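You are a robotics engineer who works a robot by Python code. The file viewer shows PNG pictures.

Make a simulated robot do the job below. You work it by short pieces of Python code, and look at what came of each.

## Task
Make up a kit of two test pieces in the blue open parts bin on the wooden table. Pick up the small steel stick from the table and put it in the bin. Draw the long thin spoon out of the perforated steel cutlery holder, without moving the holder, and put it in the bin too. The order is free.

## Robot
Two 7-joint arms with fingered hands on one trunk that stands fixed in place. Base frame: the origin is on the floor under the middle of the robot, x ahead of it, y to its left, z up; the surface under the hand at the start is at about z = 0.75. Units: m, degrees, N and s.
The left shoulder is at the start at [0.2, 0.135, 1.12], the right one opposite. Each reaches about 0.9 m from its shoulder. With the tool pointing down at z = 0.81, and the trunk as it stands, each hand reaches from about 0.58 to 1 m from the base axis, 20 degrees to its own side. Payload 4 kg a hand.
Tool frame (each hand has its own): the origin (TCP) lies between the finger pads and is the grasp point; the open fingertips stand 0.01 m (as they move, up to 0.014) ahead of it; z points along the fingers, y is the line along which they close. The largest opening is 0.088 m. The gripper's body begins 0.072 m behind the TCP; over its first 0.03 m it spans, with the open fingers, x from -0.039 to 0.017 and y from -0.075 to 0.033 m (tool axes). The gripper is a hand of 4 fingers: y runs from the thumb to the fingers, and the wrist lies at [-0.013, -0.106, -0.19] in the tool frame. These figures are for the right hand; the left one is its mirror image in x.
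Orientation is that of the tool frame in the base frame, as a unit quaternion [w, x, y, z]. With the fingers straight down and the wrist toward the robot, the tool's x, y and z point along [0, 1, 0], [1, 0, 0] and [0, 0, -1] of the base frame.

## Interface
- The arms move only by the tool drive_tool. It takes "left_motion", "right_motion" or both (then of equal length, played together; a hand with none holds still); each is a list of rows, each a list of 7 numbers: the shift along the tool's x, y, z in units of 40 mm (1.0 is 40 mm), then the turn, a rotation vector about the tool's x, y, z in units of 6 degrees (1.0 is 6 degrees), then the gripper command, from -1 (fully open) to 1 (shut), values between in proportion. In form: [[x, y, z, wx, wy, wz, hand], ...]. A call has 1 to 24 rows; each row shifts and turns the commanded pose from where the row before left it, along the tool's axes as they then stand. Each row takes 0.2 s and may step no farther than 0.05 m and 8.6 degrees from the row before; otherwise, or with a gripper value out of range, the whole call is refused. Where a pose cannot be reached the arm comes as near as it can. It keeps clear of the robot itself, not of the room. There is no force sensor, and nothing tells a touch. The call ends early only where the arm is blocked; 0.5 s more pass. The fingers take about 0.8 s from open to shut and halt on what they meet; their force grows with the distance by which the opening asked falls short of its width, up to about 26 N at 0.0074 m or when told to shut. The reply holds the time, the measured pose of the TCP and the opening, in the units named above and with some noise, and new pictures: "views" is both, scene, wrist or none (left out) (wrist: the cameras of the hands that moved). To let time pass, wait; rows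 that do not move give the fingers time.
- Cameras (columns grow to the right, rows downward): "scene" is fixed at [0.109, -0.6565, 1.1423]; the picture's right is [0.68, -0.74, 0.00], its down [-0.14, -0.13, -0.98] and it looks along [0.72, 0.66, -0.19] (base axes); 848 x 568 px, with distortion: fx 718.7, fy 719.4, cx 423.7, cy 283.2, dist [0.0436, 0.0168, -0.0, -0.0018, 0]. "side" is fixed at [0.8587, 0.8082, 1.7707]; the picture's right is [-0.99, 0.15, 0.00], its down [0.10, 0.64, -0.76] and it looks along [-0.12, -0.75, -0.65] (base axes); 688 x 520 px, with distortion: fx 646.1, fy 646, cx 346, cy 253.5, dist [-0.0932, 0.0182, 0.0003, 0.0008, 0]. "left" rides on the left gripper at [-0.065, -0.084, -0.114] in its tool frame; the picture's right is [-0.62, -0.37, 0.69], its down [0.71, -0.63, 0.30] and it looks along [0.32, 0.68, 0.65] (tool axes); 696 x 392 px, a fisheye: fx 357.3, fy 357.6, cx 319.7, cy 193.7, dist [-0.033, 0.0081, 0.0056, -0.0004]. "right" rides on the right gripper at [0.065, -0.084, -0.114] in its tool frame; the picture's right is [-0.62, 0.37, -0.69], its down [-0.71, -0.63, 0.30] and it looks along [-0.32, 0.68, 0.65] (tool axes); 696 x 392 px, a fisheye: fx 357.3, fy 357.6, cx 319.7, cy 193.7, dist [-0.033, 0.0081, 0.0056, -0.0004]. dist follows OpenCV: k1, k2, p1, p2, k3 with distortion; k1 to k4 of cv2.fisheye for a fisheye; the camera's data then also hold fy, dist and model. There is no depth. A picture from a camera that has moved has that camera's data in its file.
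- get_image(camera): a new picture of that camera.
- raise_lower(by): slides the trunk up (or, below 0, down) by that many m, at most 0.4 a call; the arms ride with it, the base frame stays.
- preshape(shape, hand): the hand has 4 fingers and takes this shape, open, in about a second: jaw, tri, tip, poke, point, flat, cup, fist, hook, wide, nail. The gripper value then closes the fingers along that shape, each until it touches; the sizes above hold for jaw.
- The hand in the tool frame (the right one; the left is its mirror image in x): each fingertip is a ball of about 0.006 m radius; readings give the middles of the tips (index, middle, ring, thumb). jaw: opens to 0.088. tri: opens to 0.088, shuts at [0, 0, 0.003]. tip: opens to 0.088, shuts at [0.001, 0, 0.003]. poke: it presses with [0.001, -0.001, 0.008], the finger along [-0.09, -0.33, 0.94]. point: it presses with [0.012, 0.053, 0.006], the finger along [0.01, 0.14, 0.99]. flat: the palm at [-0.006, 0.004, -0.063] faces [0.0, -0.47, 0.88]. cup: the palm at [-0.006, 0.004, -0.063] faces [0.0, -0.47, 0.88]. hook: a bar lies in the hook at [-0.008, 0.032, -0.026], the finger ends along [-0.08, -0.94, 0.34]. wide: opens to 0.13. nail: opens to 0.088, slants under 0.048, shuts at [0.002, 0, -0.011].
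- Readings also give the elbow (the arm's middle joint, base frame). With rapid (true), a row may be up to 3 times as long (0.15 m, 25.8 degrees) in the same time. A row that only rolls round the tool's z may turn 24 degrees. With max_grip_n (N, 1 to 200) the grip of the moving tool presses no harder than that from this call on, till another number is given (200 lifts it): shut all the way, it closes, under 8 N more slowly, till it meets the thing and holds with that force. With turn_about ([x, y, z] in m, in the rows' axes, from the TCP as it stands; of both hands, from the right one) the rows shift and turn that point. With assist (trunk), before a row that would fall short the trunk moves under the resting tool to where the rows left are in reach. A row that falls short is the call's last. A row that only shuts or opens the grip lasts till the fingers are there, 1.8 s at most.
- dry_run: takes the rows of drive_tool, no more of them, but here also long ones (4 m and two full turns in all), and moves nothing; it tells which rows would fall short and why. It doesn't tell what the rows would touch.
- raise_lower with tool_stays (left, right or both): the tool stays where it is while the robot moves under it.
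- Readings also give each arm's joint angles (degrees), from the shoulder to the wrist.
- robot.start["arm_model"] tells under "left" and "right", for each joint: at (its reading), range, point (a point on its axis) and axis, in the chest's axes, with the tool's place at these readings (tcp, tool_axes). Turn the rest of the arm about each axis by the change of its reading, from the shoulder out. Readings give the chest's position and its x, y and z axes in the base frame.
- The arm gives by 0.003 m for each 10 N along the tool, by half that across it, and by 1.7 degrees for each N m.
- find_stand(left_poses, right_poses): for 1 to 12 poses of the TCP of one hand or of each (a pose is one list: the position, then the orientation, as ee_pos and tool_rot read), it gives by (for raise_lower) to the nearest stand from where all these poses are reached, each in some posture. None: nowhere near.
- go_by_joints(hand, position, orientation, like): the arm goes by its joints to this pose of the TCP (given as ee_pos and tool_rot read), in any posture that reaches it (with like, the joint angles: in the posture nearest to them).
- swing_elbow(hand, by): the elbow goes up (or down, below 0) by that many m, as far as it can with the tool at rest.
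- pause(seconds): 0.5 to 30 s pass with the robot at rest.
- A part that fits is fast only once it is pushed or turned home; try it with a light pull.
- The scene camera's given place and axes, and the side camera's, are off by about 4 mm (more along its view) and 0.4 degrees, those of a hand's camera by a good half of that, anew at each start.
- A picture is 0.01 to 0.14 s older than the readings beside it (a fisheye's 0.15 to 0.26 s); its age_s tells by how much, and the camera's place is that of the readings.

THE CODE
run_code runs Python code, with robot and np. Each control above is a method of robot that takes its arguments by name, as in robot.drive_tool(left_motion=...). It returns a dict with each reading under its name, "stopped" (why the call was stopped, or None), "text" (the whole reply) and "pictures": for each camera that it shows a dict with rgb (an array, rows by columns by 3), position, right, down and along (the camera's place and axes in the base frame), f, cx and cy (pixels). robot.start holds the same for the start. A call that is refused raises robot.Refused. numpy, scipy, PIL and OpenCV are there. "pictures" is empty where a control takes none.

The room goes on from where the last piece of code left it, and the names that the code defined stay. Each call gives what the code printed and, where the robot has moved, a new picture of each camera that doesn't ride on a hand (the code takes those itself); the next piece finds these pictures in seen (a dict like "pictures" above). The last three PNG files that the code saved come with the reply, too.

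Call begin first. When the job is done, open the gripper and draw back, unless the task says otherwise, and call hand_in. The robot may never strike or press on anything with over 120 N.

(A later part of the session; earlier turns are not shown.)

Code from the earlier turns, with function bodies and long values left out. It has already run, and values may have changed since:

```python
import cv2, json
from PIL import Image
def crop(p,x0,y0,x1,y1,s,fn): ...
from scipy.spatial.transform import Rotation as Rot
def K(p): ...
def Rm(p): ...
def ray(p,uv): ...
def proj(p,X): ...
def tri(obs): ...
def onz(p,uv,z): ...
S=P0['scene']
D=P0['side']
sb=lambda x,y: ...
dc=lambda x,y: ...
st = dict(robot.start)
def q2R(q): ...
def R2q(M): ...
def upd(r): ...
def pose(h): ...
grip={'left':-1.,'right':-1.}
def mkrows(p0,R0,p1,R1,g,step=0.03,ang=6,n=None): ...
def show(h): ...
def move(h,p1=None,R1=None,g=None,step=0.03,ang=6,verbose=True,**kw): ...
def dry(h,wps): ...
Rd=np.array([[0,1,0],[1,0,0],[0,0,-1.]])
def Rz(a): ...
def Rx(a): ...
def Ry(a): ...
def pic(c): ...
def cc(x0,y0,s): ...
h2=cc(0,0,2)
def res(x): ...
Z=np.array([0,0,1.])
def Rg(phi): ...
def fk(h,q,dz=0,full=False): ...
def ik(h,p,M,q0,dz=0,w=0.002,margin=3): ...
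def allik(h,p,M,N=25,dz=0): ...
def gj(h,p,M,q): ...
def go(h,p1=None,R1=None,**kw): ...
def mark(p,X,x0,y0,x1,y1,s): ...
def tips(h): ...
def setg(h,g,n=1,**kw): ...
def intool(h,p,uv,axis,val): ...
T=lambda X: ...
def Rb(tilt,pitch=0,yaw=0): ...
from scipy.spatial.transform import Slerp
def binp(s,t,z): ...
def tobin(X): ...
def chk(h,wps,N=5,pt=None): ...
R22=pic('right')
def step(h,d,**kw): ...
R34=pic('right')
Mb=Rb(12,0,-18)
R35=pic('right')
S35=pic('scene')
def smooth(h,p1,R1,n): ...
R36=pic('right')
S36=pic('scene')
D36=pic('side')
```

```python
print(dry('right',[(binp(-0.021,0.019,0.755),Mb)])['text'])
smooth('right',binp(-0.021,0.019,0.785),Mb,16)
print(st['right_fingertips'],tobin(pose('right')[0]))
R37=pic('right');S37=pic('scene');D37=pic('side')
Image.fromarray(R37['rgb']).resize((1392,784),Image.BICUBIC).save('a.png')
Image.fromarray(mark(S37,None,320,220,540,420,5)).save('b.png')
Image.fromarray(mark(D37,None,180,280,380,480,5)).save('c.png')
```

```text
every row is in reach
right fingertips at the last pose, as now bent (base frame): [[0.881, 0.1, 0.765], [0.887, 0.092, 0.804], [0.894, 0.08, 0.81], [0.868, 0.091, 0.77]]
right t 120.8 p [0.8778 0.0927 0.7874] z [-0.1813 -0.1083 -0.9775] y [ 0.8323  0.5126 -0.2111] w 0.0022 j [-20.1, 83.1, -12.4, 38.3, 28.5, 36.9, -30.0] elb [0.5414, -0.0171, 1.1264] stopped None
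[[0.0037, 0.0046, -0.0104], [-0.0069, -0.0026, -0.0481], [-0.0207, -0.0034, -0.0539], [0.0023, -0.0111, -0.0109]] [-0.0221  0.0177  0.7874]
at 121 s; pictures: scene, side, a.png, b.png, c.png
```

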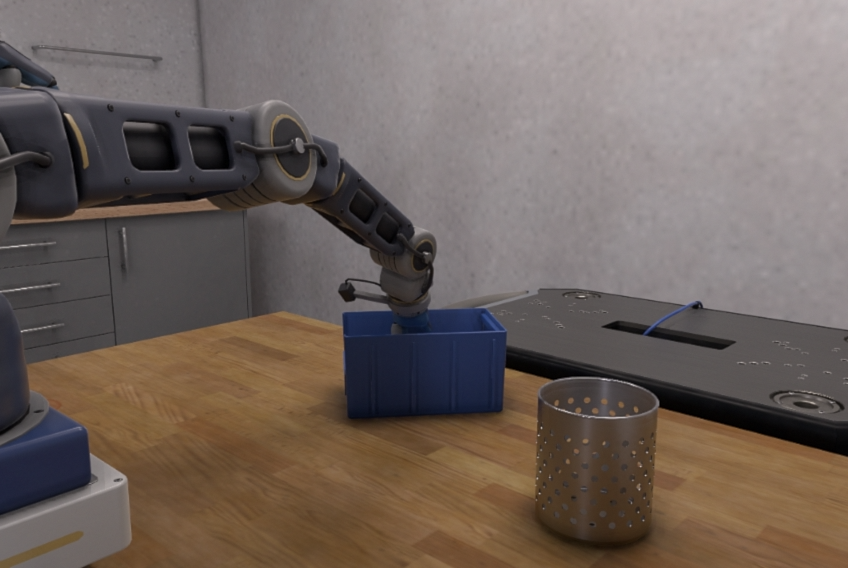

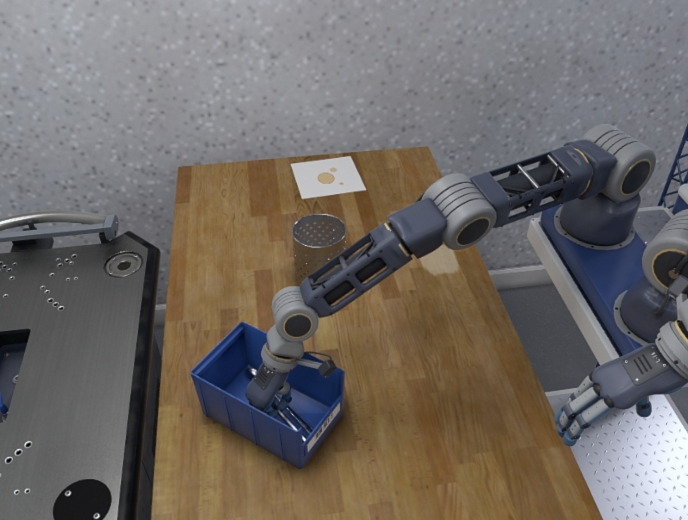

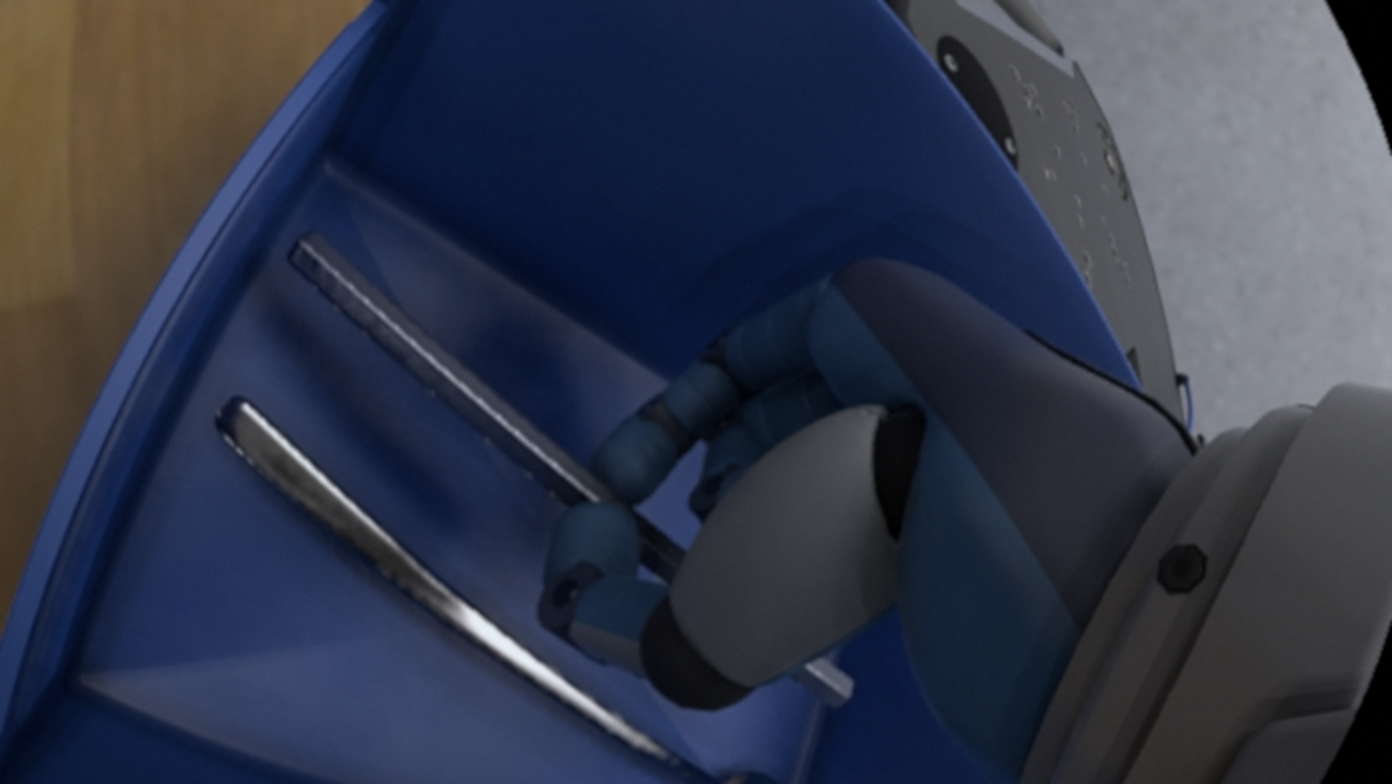

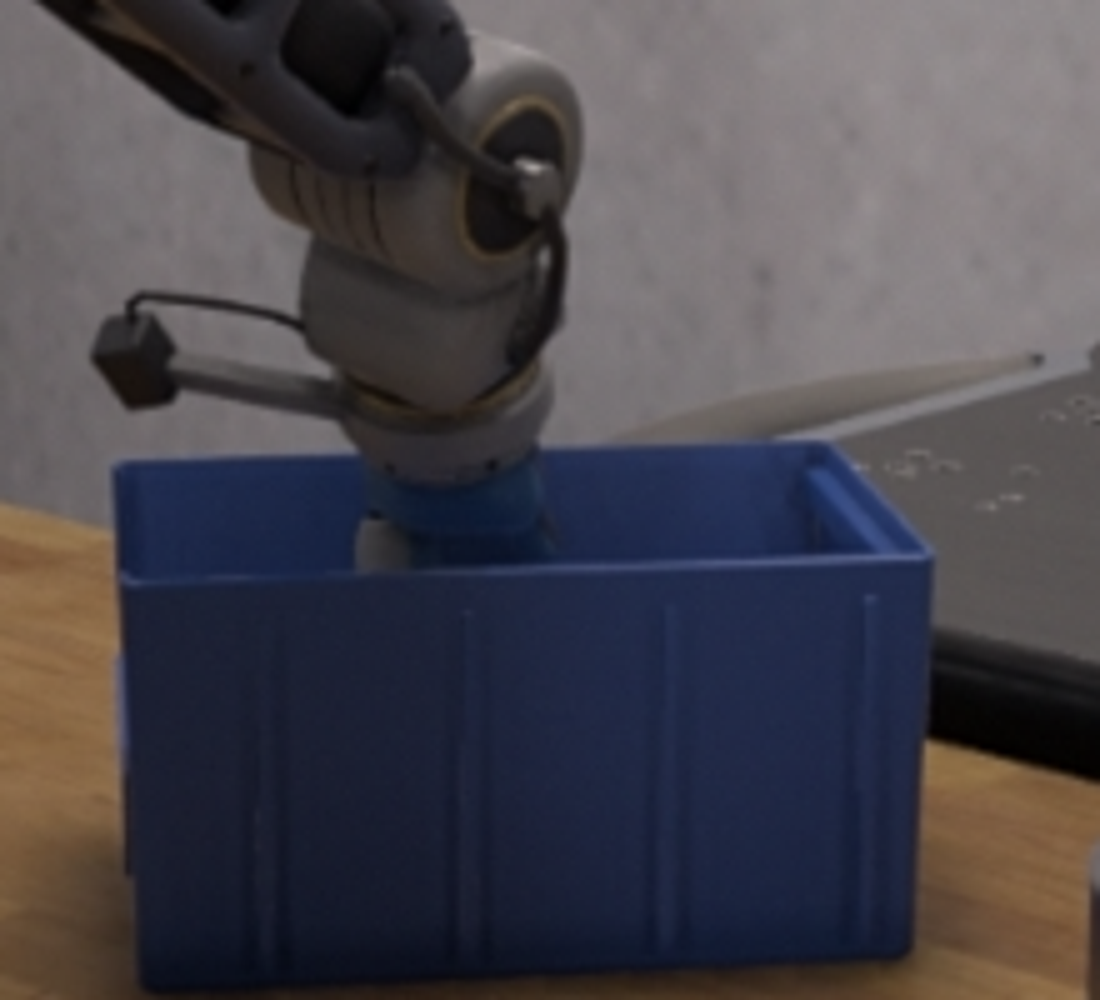

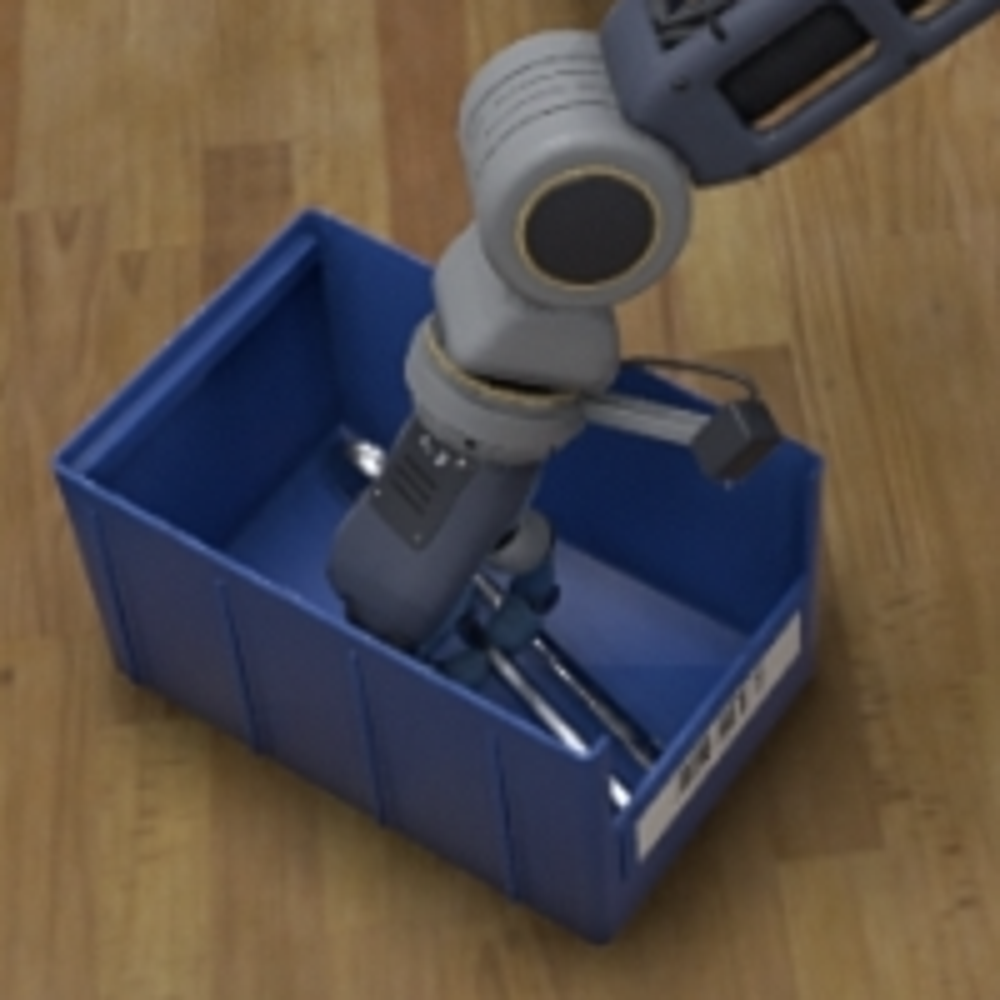

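```python
smooth('right',binp(-0.020,0.020,0.756),Mb,8)
print(st['right_fingertips'],tobin(pose('right')[0]))
R38=pic('right')
setg('right',0.62)
upd(robot.pause(seconds=0.7))
R39=pic('right');D39=pic('side')
Image.fromarray(np.vstack([mark(x,None,60,70,500,392,2) for x in (R38,R39)])).save('a.png')
Image.fromarray(mark(D39,None,180,280,380,480,5)).save('c.png')
```

```text
right t 122.7 p [0.8788 0.0954 0.7534] z [-0.1813 -0.1083 -0.9775] y [ 0.8323  0.5126 -0.2111] w 0.0023 j [-19.6, 89.3, -12.8, 30.5, 28.0, 38.1, -28.2] elb [0.543, -0.023, 1.0878] stopped None
[[0.0037, 0.0046, -0.0104], [-0.0069, -0.0026, -0.0481], [-0.0207, -0.0034, -0.0539], [0.0009, -0.011, -0.0109]] [-0.0231  0.0204  0.7534]
w 0.0177 [[0.0018, 0.0144, -0.0097], [-0.0077, -0.0036, -0.0399], [-0.0209, -0.0062, -0.0471], [0.0023, -0.0161, -0.0112]] None
at 125 s; pictures: scene, side, a.png, c.png
```

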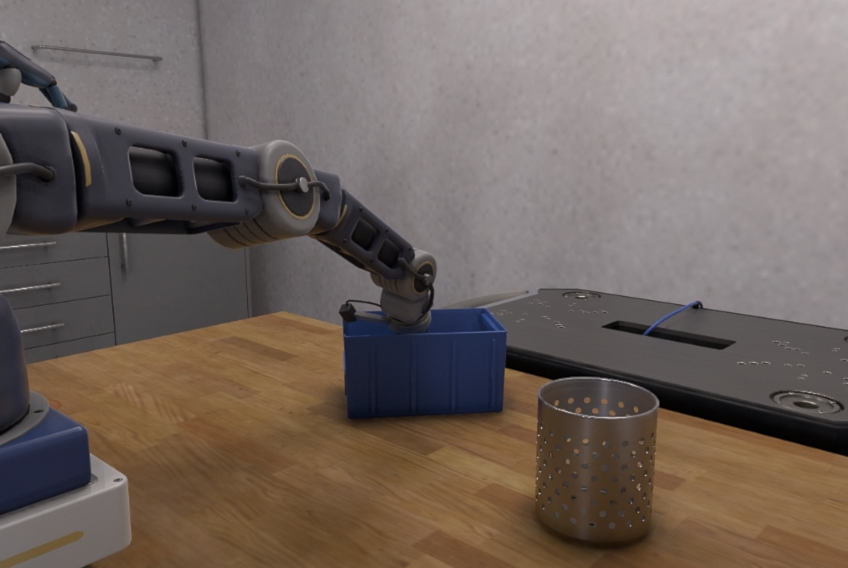

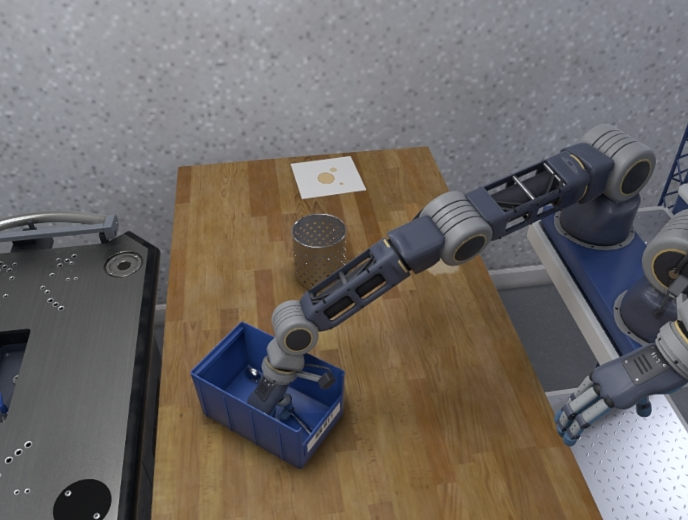

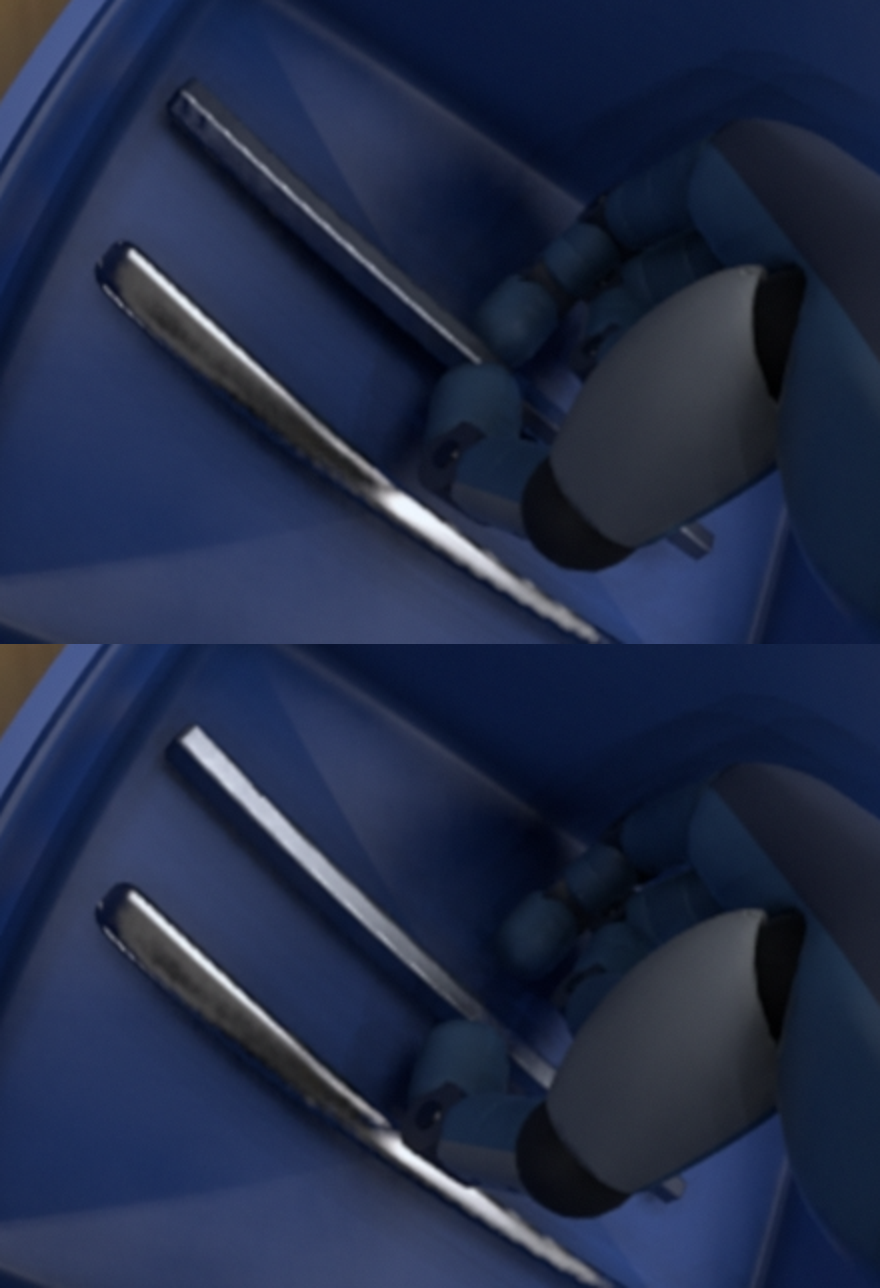

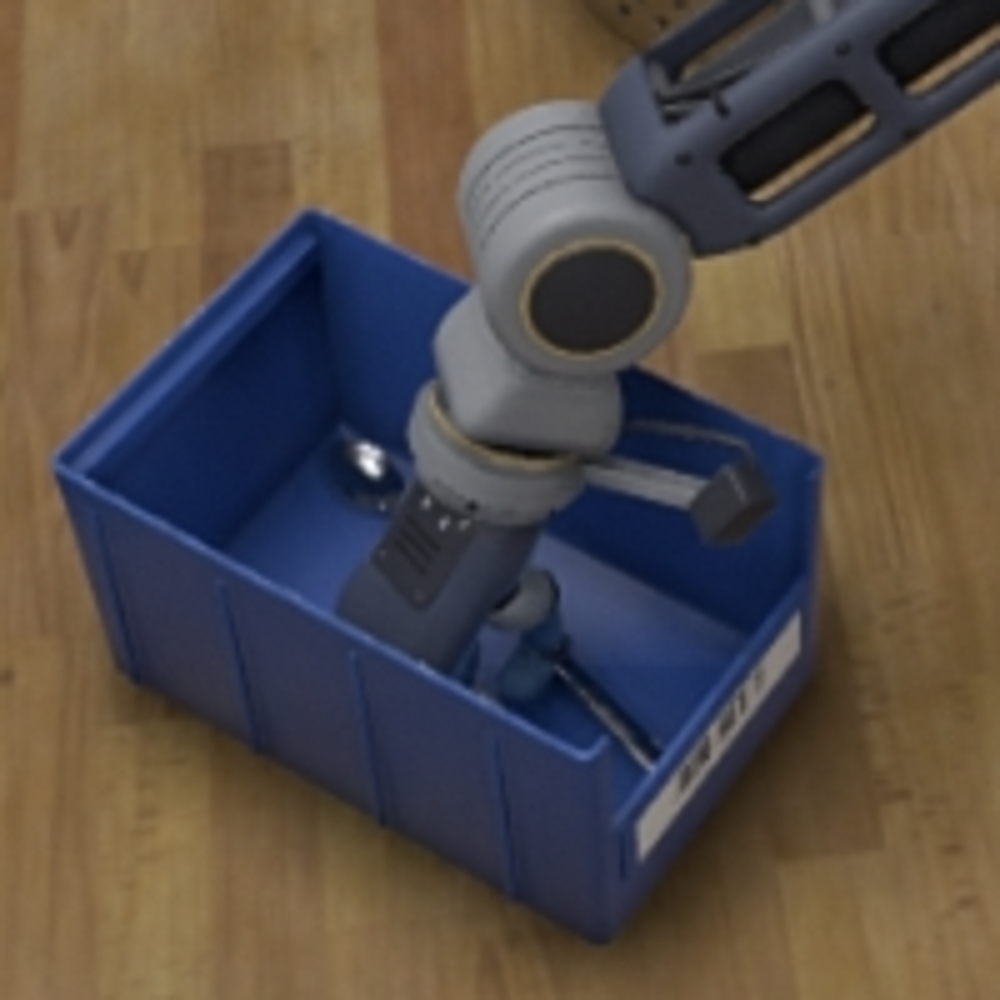

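```python
P,M=pose('right')
smooth('right',P+0.21*Z,M,14)
setg('right',-1)
R40=pic('right')
go('right',[0.68,-0.05,1.08],Rz(25)@Rd,step=0.025,ang=4)
upd(robot.pause(seconds=1.5))
Sf=pic('scene');Df=pic('side');Lf=pic('right')
Image.fromarray(R40['rgb']).resize((1392,784),Image.BICUBIC).save('a.png')
Image.fromarray(np.hstack([mark(x,None,180,140,430,480,3) for x in (D,Df)])).save('b.png')
def shift(A,Bp,x0,y0,x1,y1):
    g=lambda p:cv2.cvtColor(p['rgb'][y0:y1,x0:x1],cv2.COLOR_RGB2GRAY).astype(np.float32)
    return cv2.phaseCorrelate(g(A),g(Bp),cv2.createHanningWindow((x1-x0,y1-y0),cv2.CV_32F))
print('holder px shift',shift(S,Sf,525,420,670,555),shift(D,Df,285,240,355,300),'bin px shift',shift(S,Sf,330,295,520,430))
```

```text
right t 127.7 p [0.8779 0.095  0.9654] z [-0.1813 -0.1083 -0.9775] y [ 0.8323  0.5126 -0.2111] w 0.0177 j [-22.1, 65.2, -16.3, 44.1, 27.2, 49.4, -27.2] elb [0.5201, -0.0169, 1.2352] stopped None
w 0.0829 [[0.0001, 0.0503, 0.0018], [-0.0077, -0.0036, -0.0399], [-0.0209, -0.0062, -0.0471], [-0.0005, -0.0507, 0.0004]] None
right t 135.7 p [ 0.6819 -0.0522  1.0767] z [ 0.  0. -1.] y [0.9051 0.4252 0.    ] w 0.0829 j [0.2, 15.2, 4.6, 117.4, 43.6, 16.7, -60.0] elb [0.3271, -0.1313, 1.4574] stopped None
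  err [ 0.0019 -0.0022 -0.0033] [0.     0.     0.1631]
holder px shift ((-0.05378564738289526, 0.5425462468297013), 0.8205456399799865) ((-0.14410343748230048, -0.020922638676815097), 0.8748199741045634) bin px shift ((0.008227474281142122, 0.4871110855646066), 0.9154854502206967)
at 137 s; pictures: scene, side, a.png, b.png
```

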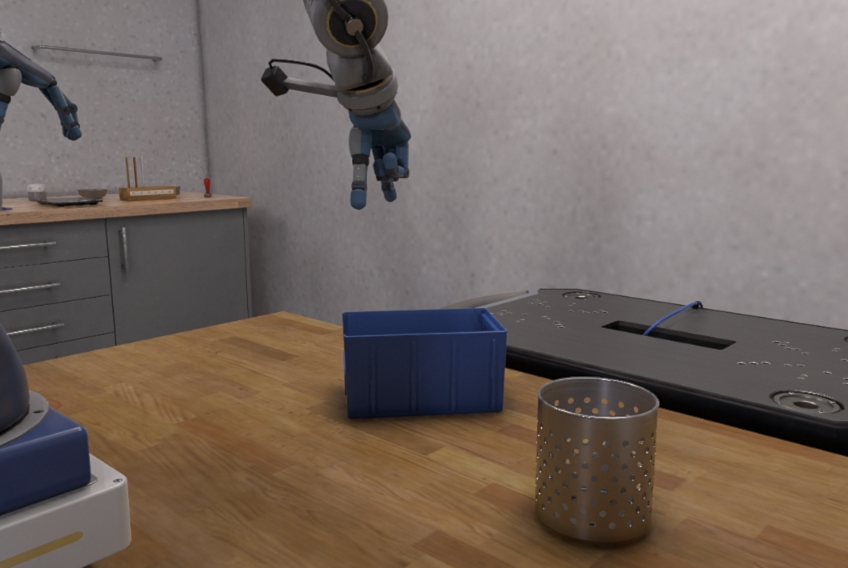

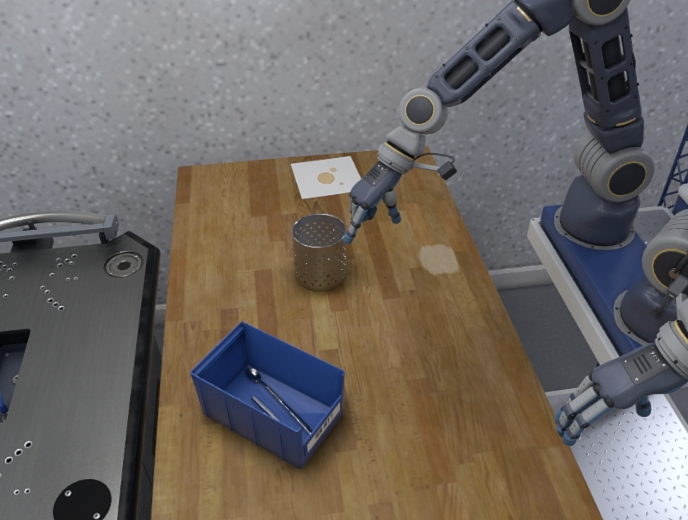

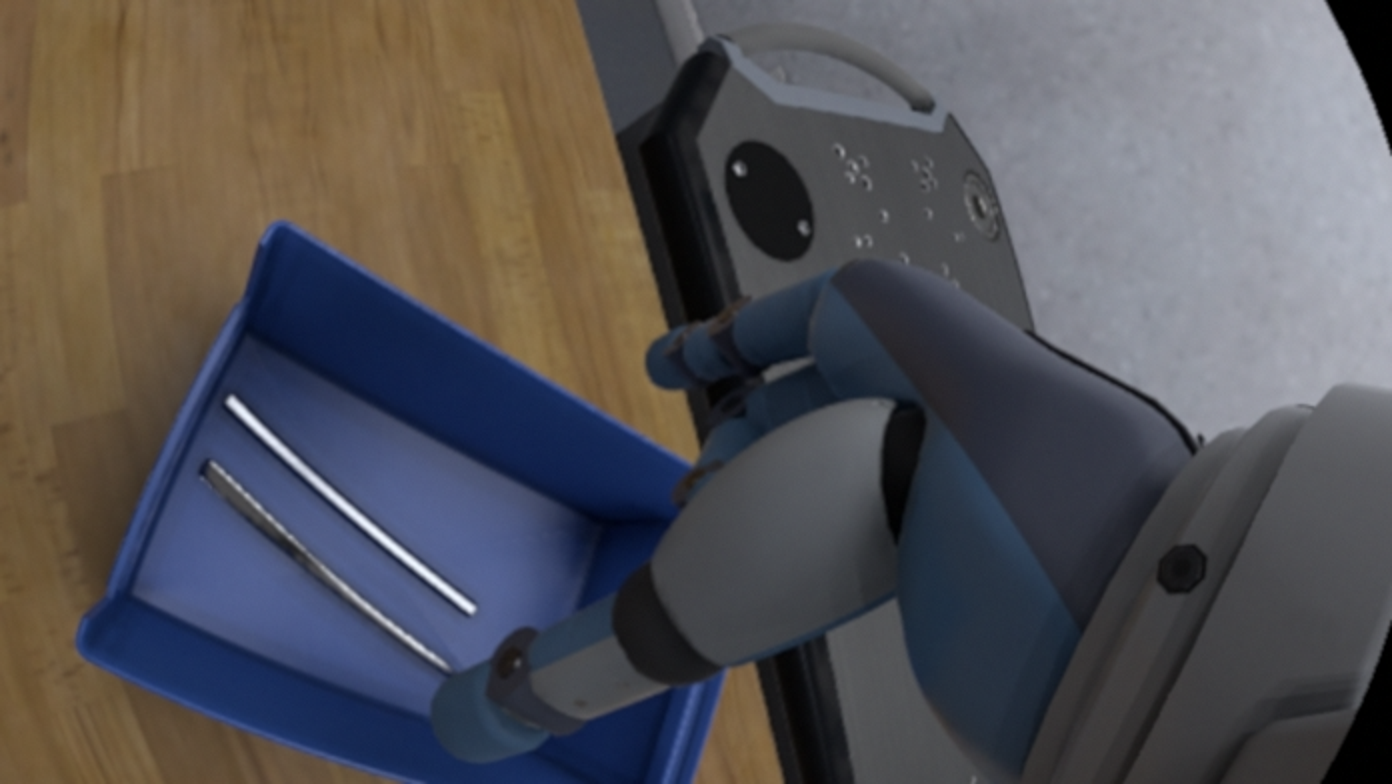

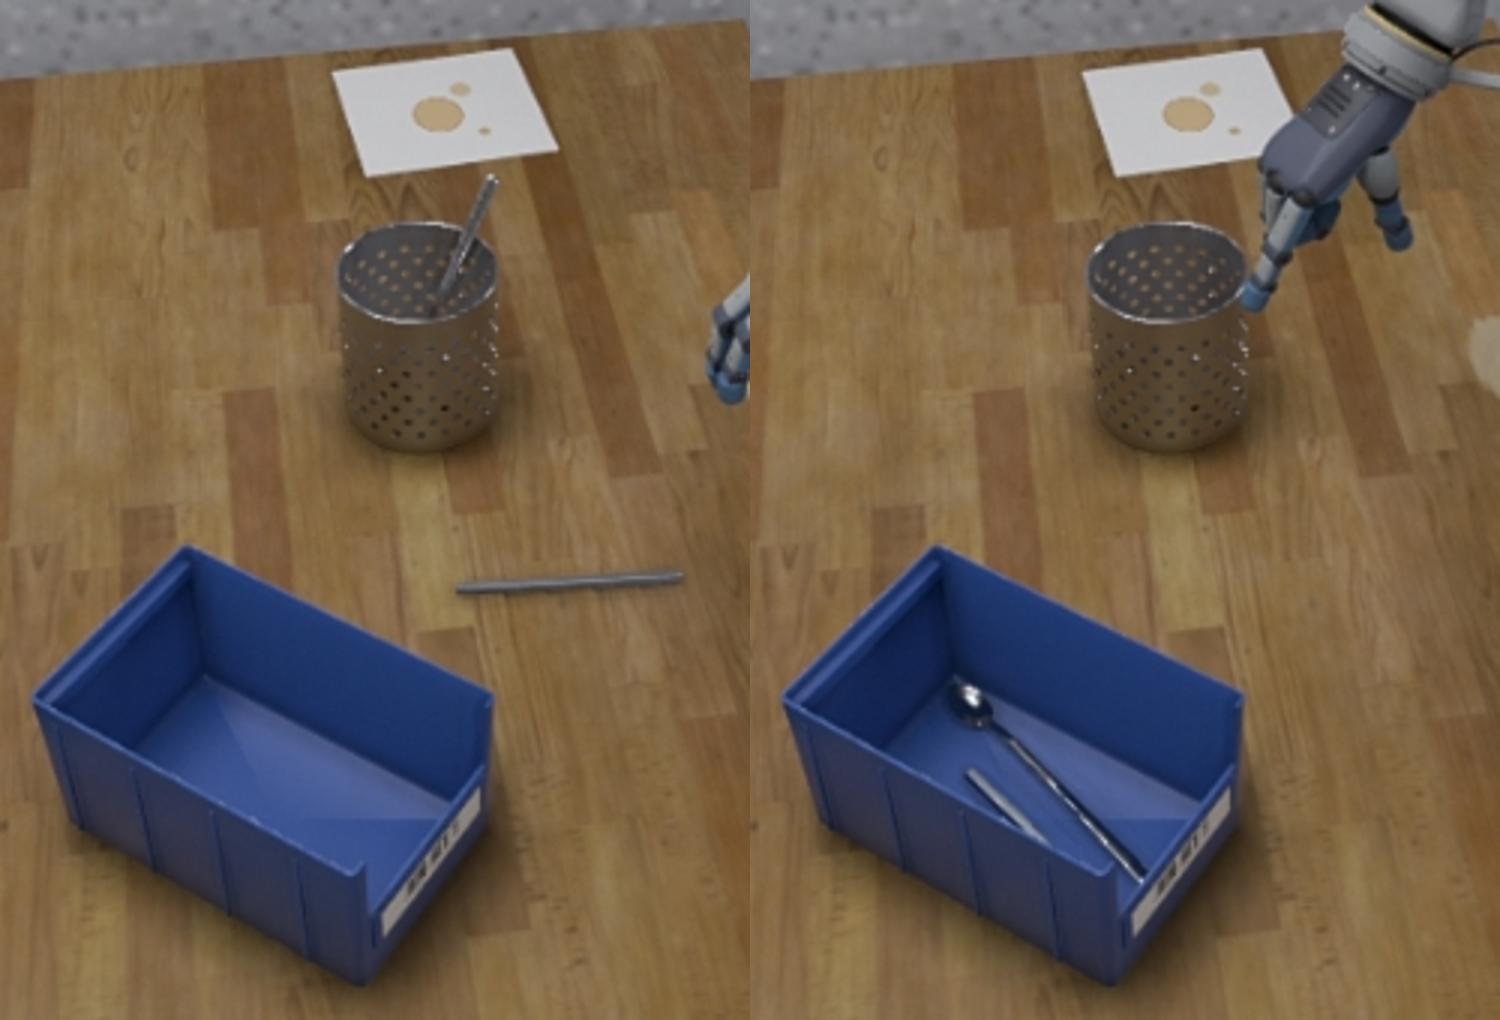

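Request:
hand_in()

```text
Handed in.
```

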